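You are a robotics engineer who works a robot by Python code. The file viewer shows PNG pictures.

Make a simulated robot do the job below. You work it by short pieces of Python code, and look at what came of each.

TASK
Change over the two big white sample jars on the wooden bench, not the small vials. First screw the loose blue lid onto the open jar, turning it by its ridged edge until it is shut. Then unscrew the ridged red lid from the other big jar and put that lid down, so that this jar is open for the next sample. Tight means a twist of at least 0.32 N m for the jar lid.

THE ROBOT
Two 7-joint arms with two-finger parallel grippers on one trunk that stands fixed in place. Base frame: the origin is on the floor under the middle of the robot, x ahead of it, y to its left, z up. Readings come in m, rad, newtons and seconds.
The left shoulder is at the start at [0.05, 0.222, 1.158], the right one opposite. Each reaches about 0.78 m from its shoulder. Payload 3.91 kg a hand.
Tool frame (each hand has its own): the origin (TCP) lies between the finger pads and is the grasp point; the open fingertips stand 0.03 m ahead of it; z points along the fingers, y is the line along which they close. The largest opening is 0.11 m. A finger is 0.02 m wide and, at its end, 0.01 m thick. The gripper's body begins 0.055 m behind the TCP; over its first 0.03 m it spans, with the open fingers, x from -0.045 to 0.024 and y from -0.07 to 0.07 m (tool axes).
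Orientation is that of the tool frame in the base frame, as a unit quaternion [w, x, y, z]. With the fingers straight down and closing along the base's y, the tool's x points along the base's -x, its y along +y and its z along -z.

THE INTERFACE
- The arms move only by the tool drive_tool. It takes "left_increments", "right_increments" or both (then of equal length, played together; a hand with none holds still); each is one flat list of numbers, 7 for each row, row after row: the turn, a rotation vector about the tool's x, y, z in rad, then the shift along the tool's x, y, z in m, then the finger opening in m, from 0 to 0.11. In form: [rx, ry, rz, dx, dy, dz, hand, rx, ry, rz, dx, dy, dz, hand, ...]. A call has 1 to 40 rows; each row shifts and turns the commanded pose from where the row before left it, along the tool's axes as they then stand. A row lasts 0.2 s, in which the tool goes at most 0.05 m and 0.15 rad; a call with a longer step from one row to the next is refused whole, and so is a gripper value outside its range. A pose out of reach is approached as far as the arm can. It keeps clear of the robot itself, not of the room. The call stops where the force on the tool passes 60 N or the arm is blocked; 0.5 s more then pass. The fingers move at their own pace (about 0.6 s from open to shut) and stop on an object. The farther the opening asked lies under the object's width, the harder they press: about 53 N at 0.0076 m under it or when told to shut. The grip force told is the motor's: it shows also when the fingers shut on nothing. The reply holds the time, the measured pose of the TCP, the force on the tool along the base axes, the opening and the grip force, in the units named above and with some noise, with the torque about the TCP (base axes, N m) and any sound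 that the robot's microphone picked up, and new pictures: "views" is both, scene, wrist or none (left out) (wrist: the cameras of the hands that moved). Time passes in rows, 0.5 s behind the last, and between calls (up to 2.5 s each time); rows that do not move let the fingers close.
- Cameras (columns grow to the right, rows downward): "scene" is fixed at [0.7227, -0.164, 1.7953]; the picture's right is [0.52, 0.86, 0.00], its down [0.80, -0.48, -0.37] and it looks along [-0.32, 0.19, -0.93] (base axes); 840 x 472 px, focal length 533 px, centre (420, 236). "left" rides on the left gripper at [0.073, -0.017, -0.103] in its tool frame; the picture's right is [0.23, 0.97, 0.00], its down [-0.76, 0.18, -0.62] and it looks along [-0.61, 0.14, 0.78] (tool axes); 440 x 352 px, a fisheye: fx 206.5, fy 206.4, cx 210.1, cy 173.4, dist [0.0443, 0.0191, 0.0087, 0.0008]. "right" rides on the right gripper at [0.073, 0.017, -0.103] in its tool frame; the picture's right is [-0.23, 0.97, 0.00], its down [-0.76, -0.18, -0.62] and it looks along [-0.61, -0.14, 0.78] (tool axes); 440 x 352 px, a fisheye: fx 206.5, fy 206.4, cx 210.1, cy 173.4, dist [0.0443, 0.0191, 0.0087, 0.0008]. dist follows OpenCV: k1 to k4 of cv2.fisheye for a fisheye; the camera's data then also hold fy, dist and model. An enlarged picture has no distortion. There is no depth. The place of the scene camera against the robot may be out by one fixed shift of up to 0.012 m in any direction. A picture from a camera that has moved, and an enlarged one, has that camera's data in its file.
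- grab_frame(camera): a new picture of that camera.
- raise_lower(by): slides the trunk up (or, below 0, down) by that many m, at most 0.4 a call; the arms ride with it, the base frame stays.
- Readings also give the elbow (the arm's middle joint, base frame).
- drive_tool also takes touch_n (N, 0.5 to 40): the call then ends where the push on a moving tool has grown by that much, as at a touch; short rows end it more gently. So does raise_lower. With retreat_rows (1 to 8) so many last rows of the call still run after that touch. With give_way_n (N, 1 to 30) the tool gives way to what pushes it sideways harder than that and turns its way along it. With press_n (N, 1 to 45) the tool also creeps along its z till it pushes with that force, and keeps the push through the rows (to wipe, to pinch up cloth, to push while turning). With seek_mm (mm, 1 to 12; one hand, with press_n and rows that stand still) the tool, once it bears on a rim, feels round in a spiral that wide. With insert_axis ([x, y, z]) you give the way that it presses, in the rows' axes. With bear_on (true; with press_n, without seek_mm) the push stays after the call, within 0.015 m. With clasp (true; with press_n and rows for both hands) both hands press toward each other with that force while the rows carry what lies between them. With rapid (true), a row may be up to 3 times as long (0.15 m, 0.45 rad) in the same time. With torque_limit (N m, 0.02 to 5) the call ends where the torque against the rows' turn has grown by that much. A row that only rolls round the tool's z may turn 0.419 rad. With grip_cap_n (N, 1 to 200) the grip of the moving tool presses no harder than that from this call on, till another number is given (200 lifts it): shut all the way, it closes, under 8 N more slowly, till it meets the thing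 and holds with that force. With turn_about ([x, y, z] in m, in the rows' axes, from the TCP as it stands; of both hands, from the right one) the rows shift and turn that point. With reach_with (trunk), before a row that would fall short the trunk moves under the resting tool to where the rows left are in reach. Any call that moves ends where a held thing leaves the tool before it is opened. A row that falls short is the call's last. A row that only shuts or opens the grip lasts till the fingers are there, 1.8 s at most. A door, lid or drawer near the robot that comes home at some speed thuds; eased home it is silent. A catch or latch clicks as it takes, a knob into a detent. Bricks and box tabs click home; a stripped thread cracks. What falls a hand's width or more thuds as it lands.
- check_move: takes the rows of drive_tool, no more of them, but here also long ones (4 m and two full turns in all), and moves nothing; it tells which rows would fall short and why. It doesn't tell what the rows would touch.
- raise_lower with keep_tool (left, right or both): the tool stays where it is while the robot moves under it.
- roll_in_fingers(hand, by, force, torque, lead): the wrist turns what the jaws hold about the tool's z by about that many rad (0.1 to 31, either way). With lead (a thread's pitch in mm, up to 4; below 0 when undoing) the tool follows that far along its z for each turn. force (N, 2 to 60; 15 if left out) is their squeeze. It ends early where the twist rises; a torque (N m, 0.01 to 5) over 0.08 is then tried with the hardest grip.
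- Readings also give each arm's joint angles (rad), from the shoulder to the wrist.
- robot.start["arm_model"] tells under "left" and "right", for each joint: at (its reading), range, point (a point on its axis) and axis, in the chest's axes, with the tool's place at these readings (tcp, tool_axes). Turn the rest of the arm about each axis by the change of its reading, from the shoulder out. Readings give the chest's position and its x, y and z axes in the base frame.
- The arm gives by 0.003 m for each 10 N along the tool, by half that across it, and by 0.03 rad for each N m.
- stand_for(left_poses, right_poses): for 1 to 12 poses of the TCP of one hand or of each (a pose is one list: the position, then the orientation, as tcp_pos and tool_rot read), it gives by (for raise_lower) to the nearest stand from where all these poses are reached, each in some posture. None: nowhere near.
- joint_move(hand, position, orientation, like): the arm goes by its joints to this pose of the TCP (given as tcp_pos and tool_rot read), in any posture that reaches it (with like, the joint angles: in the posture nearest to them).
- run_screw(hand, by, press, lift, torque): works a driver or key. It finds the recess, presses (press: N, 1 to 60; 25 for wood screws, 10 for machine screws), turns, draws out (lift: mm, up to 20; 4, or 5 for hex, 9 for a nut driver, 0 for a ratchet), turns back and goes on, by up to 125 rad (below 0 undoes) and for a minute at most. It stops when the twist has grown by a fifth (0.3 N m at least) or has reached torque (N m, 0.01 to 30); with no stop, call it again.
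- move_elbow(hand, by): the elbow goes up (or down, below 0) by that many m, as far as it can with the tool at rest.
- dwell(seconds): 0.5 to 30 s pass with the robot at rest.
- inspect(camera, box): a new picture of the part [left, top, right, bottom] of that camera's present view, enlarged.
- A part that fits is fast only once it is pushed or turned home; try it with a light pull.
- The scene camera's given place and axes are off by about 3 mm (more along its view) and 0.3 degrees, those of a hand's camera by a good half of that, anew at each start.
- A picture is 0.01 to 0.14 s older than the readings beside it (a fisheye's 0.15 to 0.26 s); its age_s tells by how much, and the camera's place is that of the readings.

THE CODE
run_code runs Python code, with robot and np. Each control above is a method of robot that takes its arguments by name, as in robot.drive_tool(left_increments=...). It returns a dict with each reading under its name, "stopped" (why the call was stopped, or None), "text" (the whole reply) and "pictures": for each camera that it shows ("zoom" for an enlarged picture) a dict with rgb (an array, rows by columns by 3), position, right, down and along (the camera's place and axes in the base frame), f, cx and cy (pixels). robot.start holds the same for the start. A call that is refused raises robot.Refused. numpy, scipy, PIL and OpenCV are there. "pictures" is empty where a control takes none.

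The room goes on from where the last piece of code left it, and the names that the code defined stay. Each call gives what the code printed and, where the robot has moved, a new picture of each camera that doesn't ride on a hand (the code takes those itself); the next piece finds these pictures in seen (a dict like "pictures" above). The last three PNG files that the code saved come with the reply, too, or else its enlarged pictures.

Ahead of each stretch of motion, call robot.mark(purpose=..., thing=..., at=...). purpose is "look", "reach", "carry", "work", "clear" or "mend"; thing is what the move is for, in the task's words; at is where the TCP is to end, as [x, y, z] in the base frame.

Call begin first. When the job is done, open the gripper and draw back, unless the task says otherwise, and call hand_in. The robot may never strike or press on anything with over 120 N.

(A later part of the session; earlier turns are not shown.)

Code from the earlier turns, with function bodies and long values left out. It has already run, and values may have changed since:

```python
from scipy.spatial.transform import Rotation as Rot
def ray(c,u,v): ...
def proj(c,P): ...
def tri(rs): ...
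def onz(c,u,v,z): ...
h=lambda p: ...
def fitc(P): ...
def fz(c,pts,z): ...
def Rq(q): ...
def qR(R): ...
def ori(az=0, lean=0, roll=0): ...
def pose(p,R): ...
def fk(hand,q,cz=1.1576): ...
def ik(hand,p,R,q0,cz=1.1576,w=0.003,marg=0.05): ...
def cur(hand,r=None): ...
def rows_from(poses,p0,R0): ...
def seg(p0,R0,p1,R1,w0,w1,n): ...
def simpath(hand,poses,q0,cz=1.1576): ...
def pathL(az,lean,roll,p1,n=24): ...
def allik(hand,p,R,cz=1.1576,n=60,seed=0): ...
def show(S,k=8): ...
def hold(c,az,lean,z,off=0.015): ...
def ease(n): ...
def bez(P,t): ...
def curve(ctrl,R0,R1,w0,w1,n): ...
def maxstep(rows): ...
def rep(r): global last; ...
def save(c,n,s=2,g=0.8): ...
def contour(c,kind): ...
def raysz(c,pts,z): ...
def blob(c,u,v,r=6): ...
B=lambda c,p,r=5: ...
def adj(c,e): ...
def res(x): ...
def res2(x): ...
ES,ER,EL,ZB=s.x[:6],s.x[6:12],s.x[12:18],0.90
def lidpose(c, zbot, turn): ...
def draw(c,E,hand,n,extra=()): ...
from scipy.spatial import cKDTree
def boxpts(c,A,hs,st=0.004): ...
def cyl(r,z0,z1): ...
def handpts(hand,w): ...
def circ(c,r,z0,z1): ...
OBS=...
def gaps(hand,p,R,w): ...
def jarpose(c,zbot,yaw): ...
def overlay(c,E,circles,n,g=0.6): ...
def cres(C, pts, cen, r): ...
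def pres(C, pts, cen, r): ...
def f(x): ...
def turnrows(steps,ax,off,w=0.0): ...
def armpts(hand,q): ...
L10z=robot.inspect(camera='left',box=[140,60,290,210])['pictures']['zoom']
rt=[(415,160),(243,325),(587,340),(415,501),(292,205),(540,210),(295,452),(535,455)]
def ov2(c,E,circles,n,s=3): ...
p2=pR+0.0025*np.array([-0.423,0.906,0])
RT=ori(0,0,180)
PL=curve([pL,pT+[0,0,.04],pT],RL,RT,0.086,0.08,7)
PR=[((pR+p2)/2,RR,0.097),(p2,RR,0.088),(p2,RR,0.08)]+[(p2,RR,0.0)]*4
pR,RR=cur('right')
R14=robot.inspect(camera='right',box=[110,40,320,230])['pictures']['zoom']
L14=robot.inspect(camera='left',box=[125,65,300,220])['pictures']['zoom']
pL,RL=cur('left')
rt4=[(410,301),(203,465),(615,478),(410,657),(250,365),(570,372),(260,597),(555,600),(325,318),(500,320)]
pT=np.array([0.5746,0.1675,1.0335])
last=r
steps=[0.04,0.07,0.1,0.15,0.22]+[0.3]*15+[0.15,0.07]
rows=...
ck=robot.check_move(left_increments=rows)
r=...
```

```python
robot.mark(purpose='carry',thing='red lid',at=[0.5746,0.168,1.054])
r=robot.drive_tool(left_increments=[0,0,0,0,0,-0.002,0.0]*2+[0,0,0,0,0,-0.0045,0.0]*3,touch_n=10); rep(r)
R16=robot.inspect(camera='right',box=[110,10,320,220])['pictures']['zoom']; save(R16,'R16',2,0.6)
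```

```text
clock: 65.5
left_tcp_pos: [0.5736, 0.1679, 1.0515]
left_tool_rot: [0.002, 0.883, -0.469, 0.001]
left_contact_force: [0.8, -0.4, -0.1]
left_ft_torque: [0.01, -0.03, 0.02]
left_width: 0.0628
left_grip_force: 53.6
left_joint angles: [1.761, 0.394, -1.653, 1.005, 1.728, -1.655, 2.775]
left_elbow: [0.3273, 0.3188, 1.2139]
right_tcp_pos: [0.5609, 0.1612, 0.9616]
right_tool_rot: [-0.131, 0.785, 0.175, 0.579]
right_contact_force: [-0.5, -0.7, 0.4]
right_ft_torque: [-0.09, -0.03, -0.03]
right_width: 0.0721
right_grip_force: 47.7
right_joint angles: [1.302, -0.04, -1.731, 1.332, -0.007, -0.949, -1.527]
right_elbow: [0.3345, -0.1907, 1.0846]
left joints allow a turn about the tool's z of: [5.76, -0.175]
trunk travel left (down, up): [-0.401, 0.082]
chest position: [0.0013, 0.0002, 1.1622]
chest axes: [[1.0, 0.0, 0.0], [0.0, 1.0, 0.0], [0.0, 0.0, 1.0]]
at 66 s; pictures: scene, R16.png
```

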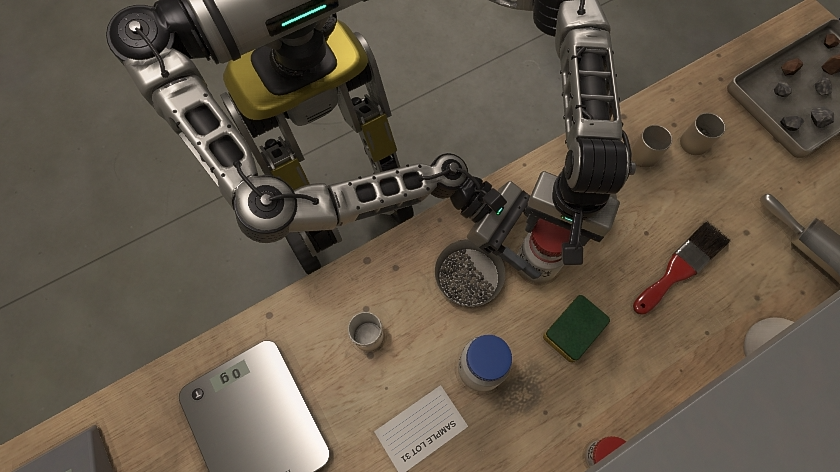

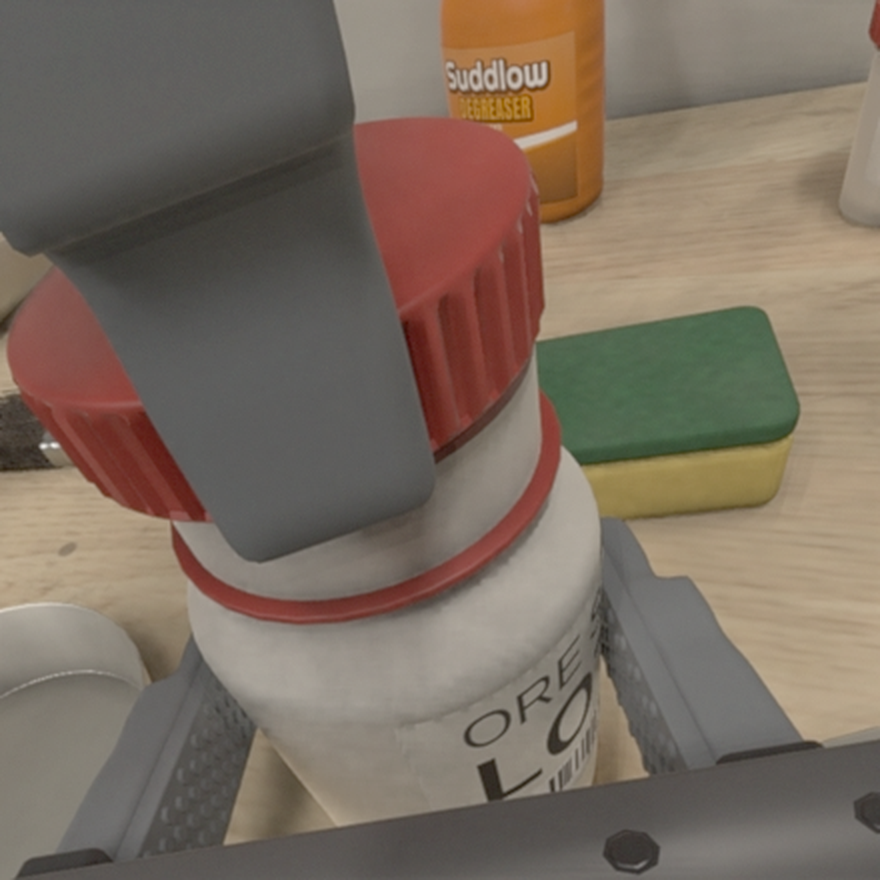

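```python
pL,RL=cur('left'); pR,RR=cur('right'); zt=RR.apply([0,0,1])
OBS['red']=np.vstack([circ((0.5745,0.168),.038,.9,.99),circ((0.5745,0.168),.032,.99,1.013)])
pEnd=np.array([0.39,-0.09,1.09]); REnd=ori(30,66,180)
N=25
PR=[(pR,RR,0.085),(pR,RR,0.098)]+curve([pR,pR-zt*0.10+[0,0,.01],(0.42,0.07,1.04),pEnd],RR,REnd,0.098,0.105,14); PR+=[PR[-1]]*(N-len(PR))
pD=np.array([0.452,0.187,0.937]); RD=Rot.from_euler('z',-0.6)*Rot.from_euler('z',5.3)*RT
PL=curve([pL,pL+[0,0,.022]],RL,RL,0,0,6); p6=PL[-1][0]
PL+=curve([p6,p6+[0,0,.012],(0.50,0.185,1.085),pD+[-.005,0,.16],pD+[0,0,.05],pD],RL,RD,0,0,N-6)
lidp=circ((0,0),.032,-.032,-.016)
ql=simpath('left',PL,last['left_joint angles']); qr=simpath('right',PR,last['right_joint angles'])
for a,b,x,y in zip(PL,PR,ql,qr):
    A=np.vstack([a[1].apply(handpts('left',.064))+a[0],lidp+a[0]]); Bp=b[1].apply(handpts('right',b[2]))+b[0]; T=cKDTree(A); U=cKDTree(Bp)
    print(a[0],b[0],'hands',round(T.query(np.vstack([Bp,armpts('right',y[0])]))[0].min(),3),[round(float(T.query(v)[0].min()),3) for v in OBS.values()],[round(float(U.query(v)[0].min()),3) for v in OBS.values()])
print(list(OBS),ql[-1],qr[-1])
rl,rr=rows_from(PL,pL,RL),rows_from(PR,pR,RR); print(maxstep(rl),maxstep(rr))
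print(robot.check_move(left_increments=rl,right_increments=rr)['text'])
```

```text
[0.5736 0.1679 1.0541] [0.5609 0.1612 0.9616] hands 0.028 [0.096, 0.265, 0.009, 0.102, 0.143] [0.013, 0.193, 0.004, 0.028, 0.117]
[0.5736 0.1679 1.058 ] [0.5609 0.1612 0.9616] hands 0.032 [0.1, 0.266, 0.013, 0.106, 0.143] [0.013, 0.193, 0.011, 0.023, 0.111]
[0.5736 0.1679 1.0625] [0.5499 0.1559 0.9667] hands 0.038 [0.104, 0.268, 0.018, 0.11, 0.144] [0.017, 0.191, 0.011, 0.026, 0.113]
[0.5736 0.1679 1.067 ] [0.5361 0.1487 0.9733] hands 0.049 [0.108, 0.269, 0.022, 0.114, 0.144] [0.024, 0.186, 0.012, 0.034, 0.115]
[0.5736 0.1679 1.0709] [0.5204 0.1396 0.9813] hands 0.061 [0.112, 0.27, 0.026, 0.117, 0.145] [0.031, 0.181, 0.019, 0.046, 0.118]
[0.5736 0.1679 1.0735] [0.5037 0.1285 0.9903] hands 0.062 [0.115, 0.271, 0.029, 0.12, 0.145] [0.043, 0.177, 0.03, 0.062, 0.121]
[0.5729 0.168  1.0752] [0.4867 0.115  1.0002] hands 0.064 [0.116, 0.272, 0.03, 0.121, 0.146] [0.058, 0.173, 0.046, 0.082, 0.126]
[0.5705 0.1686 1.0771] [0.47   0.099  1.0108] hands 0.065 [0.118, 0.274, 0.032, 0.123, 0.148] [0.069, 0.167, 0.065, 0.106, 0.132]
[0.5656 0.1696 1.0789] [0.4543 0.0803 1.0219] hands 0.072 [0.12, 0.275, 0.034, 0.123, 0.152] [0.074, 0.159, 0.087, 0.132, 0.139]
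[0.558  0.1712 1.0805] [0.4399 0.0587 1.0331] hands 0.085 [0.121, 0.277, 0.036, 0.124, 0.157] [0.082, 0.149, 0.109, 0.16, 0.147]
[0.5479 0.1731 1.0817] [0.4272 0.0345 1.0444] hands 0.098 [0.123, 0.278, 0.037, 0.124, 0.164] [0.096, 0.139, 0.133, 0.189, 0.158]
[0.5356 0.1754 1.0819] [0.4162 0.0083 1.0555] hands 0.109 [0.123, 0.28, 0.037, 0.123, 0.173] [0.114, 0.13, 0.157, 0.219, 0.17]
[0.522  0.1777 1.0809] [ 0.407  -0.0189  1.0659] hands 0.126 [0.123, 0.282, 0.036, 0.121, 0.183] [0.136, 0.125, 0.182, 0.249, 0.185]
[0.508  0.1799 1.0778] [ 0.3997 -0.0456  1.0754] hands 0.146 [0.122, 0.284, 0.033, 0.118, 0.193] [0.152, 0.123, 0.206, 0.278, 0.2]
[0.4945 0.1819 1.0723] [ 0.394  -0.07    1.0836] hands 0.161 [0.119, 0.286, 0.03, 0.113, 0.203] [0.166, 0.126, 0.227, 0.304, 0.215]
[0.4824 0.1836 1.064 ] [ 0.39 -0.09  1.09] hands 0.176 [0.113, 0.287, 0.028, 0.106, 0.211] [0.179, 0.13, 0.245, 0.324, 0.228]
[0.4722 0.1848 1.0525] [ 0.39 -0.09  1.09] hands 0.174 [0.106, 0.287, 0.03, 0.096, 0.213] [0.179, 0.13, 0.245, 0.324, 0.228]
[0.4642 0.1858 1.0383] [ 0.39 -0.09  1.09] hands 0.166 [0.097, 0.286, 0.035, 0.084, 0.21] [0.179, 0.13, 0.245, 0.324, 0.228]
[0.4586 0.1863 1.0219] [ 0.39 -0.09  1.09] hands 0.155 [0.087, 0.28, 0.036, 0.07, 0.206] [0.179, 0.13, 0.245, 0.324, 0.228]
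[0.455  0.1867 1.0043] [ 0.39 -0.09  1.09] hands 0.145 [0.078, 0.27, 0.035, 0.058, 0.201] [0.179, 0.13, 0.245, 0.324, 0.228]
[0.453  0.1869 0.9867] [ 0.39 -0.09  1.09] hands 0.138 [0.072, 0.261, 0.037, 0.047, 0.196] [0.179, 0.13, 0.245, 0.324, 0.228]
[0.4522 0.187  0.9703] [ 0.39 -0.09  1.09] hands 0.135 [0.069, 0.252, 0.036, 0.042, 0.192] [0.179, 0.13, 0.245, 0.324, 0.228]
[0.452  0.187  0.9563] [ 0.39 -0.09  1.09] hands 0.134 [0.068, 0.246, 0.035, 0.041, 0.189] [0.179, 0.13, 0.245, 0.324, 0.228]
[0.452  0.187  0.9451] [ 0.39 -0.09  1.09] hands 0.134 [0.068, 0.241, 0.031, 0.041, 0.187] [0.179, 0.13, 0.245, 0.324, 0.228]
[0.452 0.187 0.937] [ 0.39 -0.09  1.09] hands 0.135 [0.068, 0.237, 0.03, 0.041, 0.187] [0.179, 0.13, 0.245, 0.324, 0.228]
['dish', 'vial', 'red', 'pan', 'blue'] (array([ 1.5959,  0.7683, -1.704 ,  1.7568,  1.5672, -1.4536,  2.546 ]), np.float64(1.4337972275124863e-08), array([0.2778, 0.4148, 1.1607])) (array([ 0.7763,  0.6368, -0.5952,  2.4633,  0.6855, -1.4649, -2.4927]), np.float64(0.032731224139653695), array([ 0.2341, -0.3902,  0.9937]))
(np.float64(0.04), np.float64(0.018)) (np.float64(0.013), np.float64(0.031))
right hand would fall short: row 15, 16 (row 15: joint 4 at its end (1 is at the shoulder); short by 0.027 m and 0.0 rad; the last pose is in reach with the trunk moved by -0.1 m; with reach_with the robot looks for a place from which the rows are in reach)
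at 66 s; pictures: scene
```

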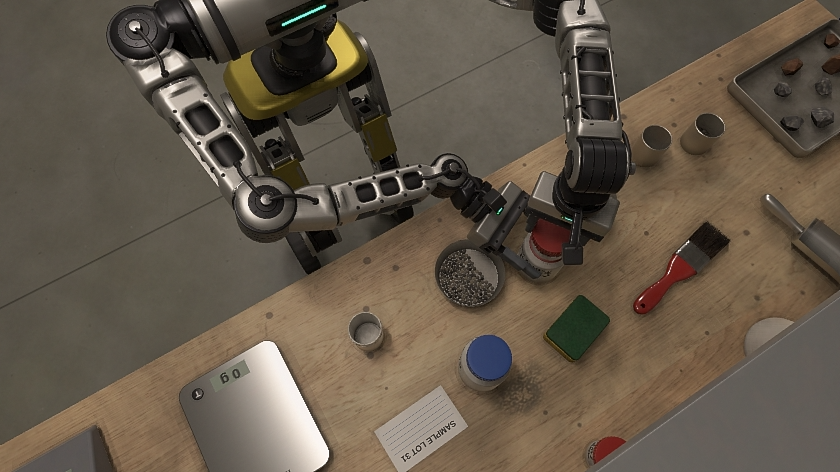

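```python
pEnd=np.array([0.43,-0.03,1.07]); REnd=ori(32,66,180)
PR=[(pR,RR,0.085),(pR,RR,0.098)]+curve([pR,pR-zt*0.10+[0,0,.01],(0.44,0.07,1.035),pEnd],RR,REnd,0.098,0.105,13); PR+=[PR[-1]]*(N-len(PR))
qr=simpath('right',PR,last['right_joint angles']); g=[]
for a,b,y in zip(PL,PR,qr):
    A=np.vstack([a[1].apply(handpts('left',.064))+a[0],lidp+a[0]]); Bp=b[1].apply(handpts('right',b[2]))+b[0]
    g.append((cKDTree(A).query(np.vstack([Bp,armpts('right',y[0])]))[0].min(),min(cKDTree(Bp).query(v)[0].min() for v in OBS.values())))
g=np.array(g); print(g.T.round(3),qr[-1])
rr=rows_from(PR,pR,RR)
ck=robot.check_move(left_increments=rl,right_increments=rr); print(ck['text'])
if 'every row' in ck['text'] and g[:,0].min()>0.025 and g[1:,1].min()>0.009:
    robot.mark(purpose='carry',thing='red lid',at=[0.452,0.187,0.932])
    r=robot.drive_tool(left_increments=rl,right_increments=rr); rep(r)
    L17=robot.inspect(camera='left',box=[105,45,320,220])['pictures']['zoom']; save(L17,'L17',2,0.6)
```

```text
[[0.028 0.032 0.039 0.051 0.061 0.061 0.062 0.063 0.068 0.076 0.083 0.088 0.097 0.108 0.12  0.118 0.116 0.112 0.098 0.086 0.076 0.068 0.063 0.061 0.062]
 [0.004 0.011 0.011 0.013 0.02  0.031 0.046 0.064 0.078 0.082 0.091 0.101 0.114 0.116 0.113 0.113 0.113 0.113 0.113 0.113 0.113 0.113 0.113 0.113 0.113]] (array([ 1.5912,  0.7495, -1.6356,  2.3847,  0.4212, -1.1026, -1.7407]), np.float64(1.0665231288571973e-12), array([ 0.2815, -0.4104,  1.161 ]))
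every row is in reach
clock: 71.0
left_tcp_pos: [0.4518, 0.1873, 0.937]
left_tool_rot: [-0.001, -0.7, 0.714, -0.002]
left_contact_force: [0.1, -0.3, 0.2]
left_ft_torque: [0.02, 0.0, 0.04]
left_width: 0.0628
left_grip_force: 52.6
left_joint angles: [1.634, 0.77, -1.744, 1.759, 1.592, -1.435, 2.536]
left_elbow: [0.2762, 0.4143, 1.1637]
right_tcp_pos: [0.4297, -0.0301, 1.0701]
right_tool_rot: [-0.149, 0.806, 0.231, 0.524]
right_contact_force: [0.1, 0.3, -0.5]
right_ft_torque: [0.02, -0.02, -0.02]
right_width: 0.1053
right_grip_force: 0.0
right_joint angles: [1.6, 0.749, -1.632, 2.386, 0.431, -1.107, -1.742]
right_elbow: [0.2798, -0.4115, 1.1596]
left joints allow a turn about the tool's z of: [5.411, -0.349]
right joints allow a turn about the tool's z of: [4.712, -2.443]
trunk travel left (down, up): [-0.401, 0.082]
chest position: [0.0019, 0.0, 1.1546]
chest axes: [[1.0, 0.0, 0.0], [0.0, 1.0, 0.0], [0.0, 0.0, 1.0]]
at 71 s; pictures: scene, L17.png
```

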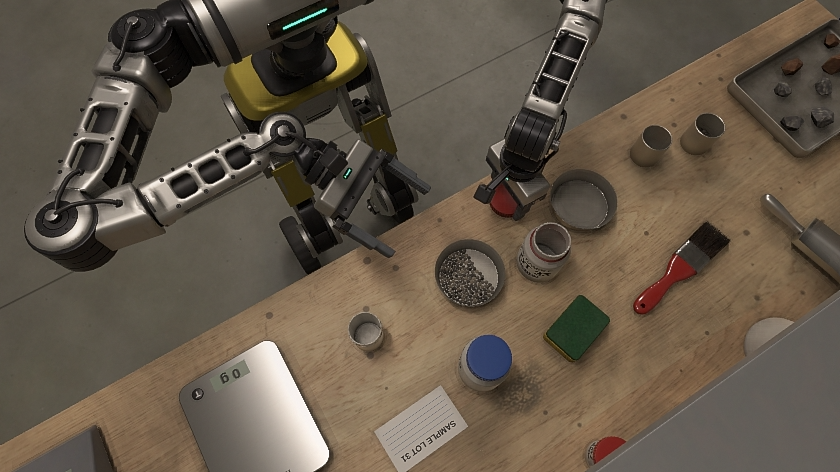

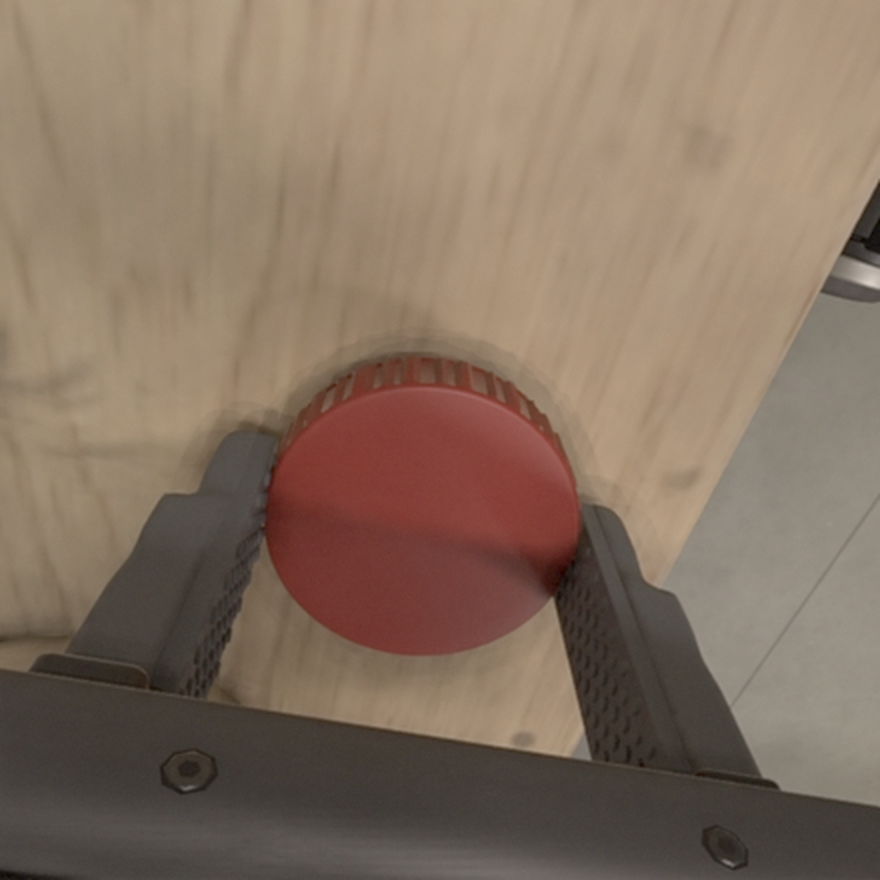

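```python
r=robot.drive_tool(left_increments=[0,0,0,0,0,0.002,0.0]*5,touch_n=3); last=r; print(r['stopped'],r['left_tcp_pos'],r['left_contact_force'])
pL,RL=cur('left')
if pL[2]<0.935:
    pUp=np.array([0.38,0.26,1.12])
    PL=[(pL,RL,0.072),(pL,RL,0.082)]+curve([pL,pL+[0,0,.10],(0.43,0.21,1.10),pUp],RL,RL,0.082,0.10,11)
    rl=rows_from(PL,pL,RL); ck=robot.check_move(left_increments=rl); print(ck['text'],[min(gaps('left',*x)[0].values()) for x in PL])
    if 'every row' in ck['text']:
        robot.mark(purpose='clear',thing='red lid',at=[float(x) for x in pUp])
        r=robot.drive_tool(left_increments=rl); rep(r)
        F=robot.inspect(camera='scene',box=[400,160,640,400])['pictures']['zoom']; save(F,'F',2,0.7)
        save(robot.grab_frame(camera='right')['pictures']['right'],'FR')
```

```text
stopped in row 5 (left hand): the force on the tool changed by as much as was asked; the commanded pose now lies on the row's line, as far along as the tool got [0.4529, 0.1879, 0.9314] [-0.4, 0.8, 0.4]
every row is in reach [0.029, 0.028, 0.028, 0.029, 0.03, 0.038, 0.051, 0.064, 0.083, 0.102, 0.12, 0.135, 0.146]
clock: 76.3
left_tcp_pos: [0.3781, 0.2589, 1.1209]
left_tool_rot: [-0.001, -0.7, 0.714, -0.002]
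left_contact_force: [-1.1, -0.3, -0.2]
left_ft_torque: [0.03, -0.01, 0.01]
left_width: 0.1002
left_grip_force: 0.0
left_joint angles: [1.969, 1.045, -1.517, 1.936, 1.909, -1.862, 2.499]
left_elbow: [0.2022, 0.4724, 1.2213]
right_tcp_pos: [0.4298, -0.0301, 1.0701]
right_tool_rot: [-0.149, 0.806, 0.231, 0.524]
right_contact_force: [-0.2, -0.2, 0.5]
right_ft_torque: [-0.02, 0.02, 0.02]
right_width: 0.1053
right_grip_force: 0.1
right_joint angles: [1.597, 0.749, -1.634, 2.384, 0.426, -1.107, -1.742]
right_elbow: [0.2795, -0.4105, 1.1604]
left joints allow a turn about the tool's z of: [5.411, -0.524]
trunk travel left (down, up): [-0.397, 0.086]
chest position: [-0.0009, -0.0007, 1.1554]
chest axes: [[1.0, 0.0, 0.0], [0.0, 1.0, 0.0], [0.0, 0.0, 1.0]]
at 76 s; pictures: scene, F.png, FR.png
```

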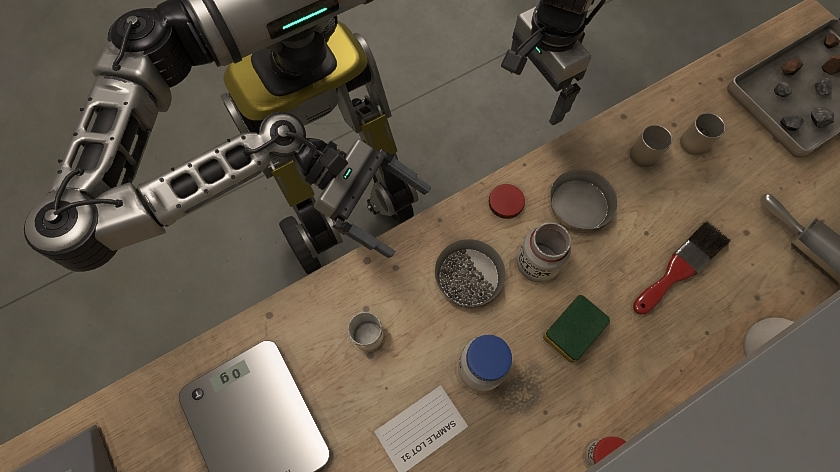

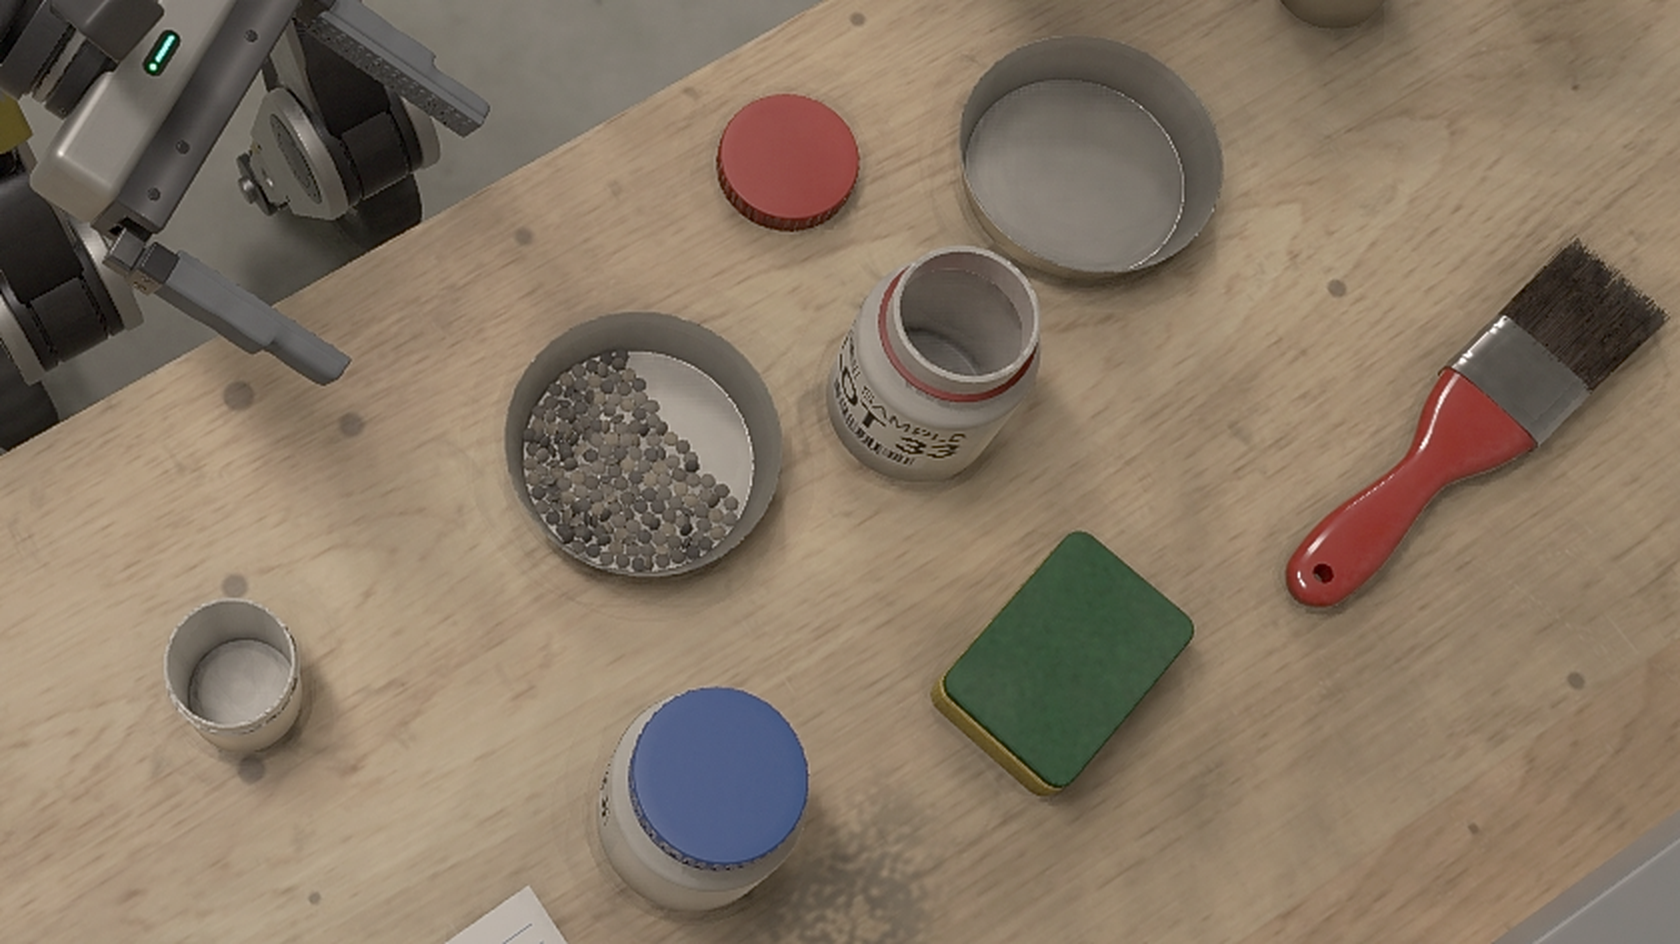

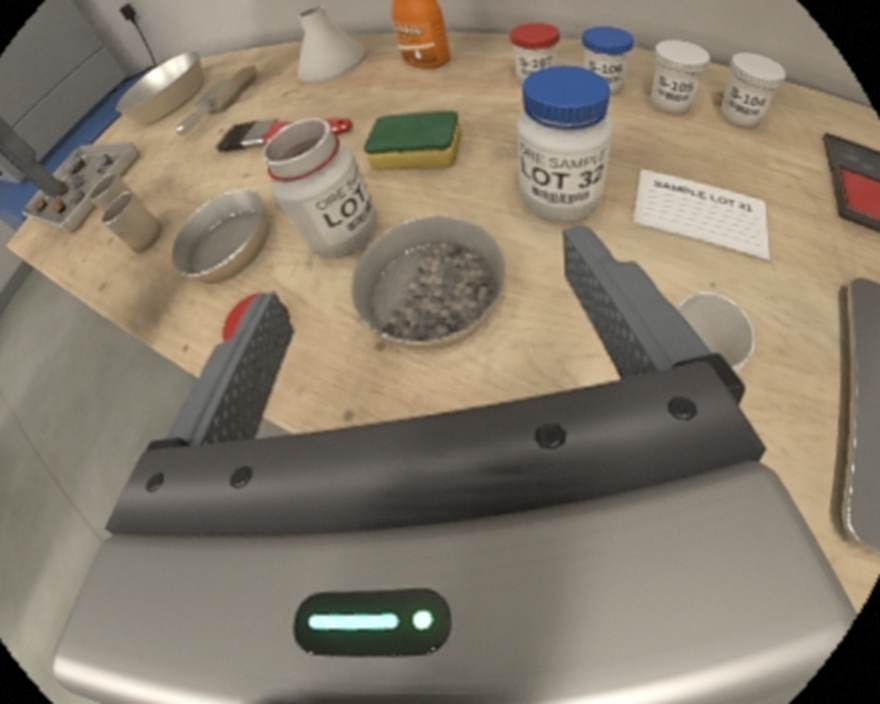

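Request:
hand_in()

```text
Handed in.
```

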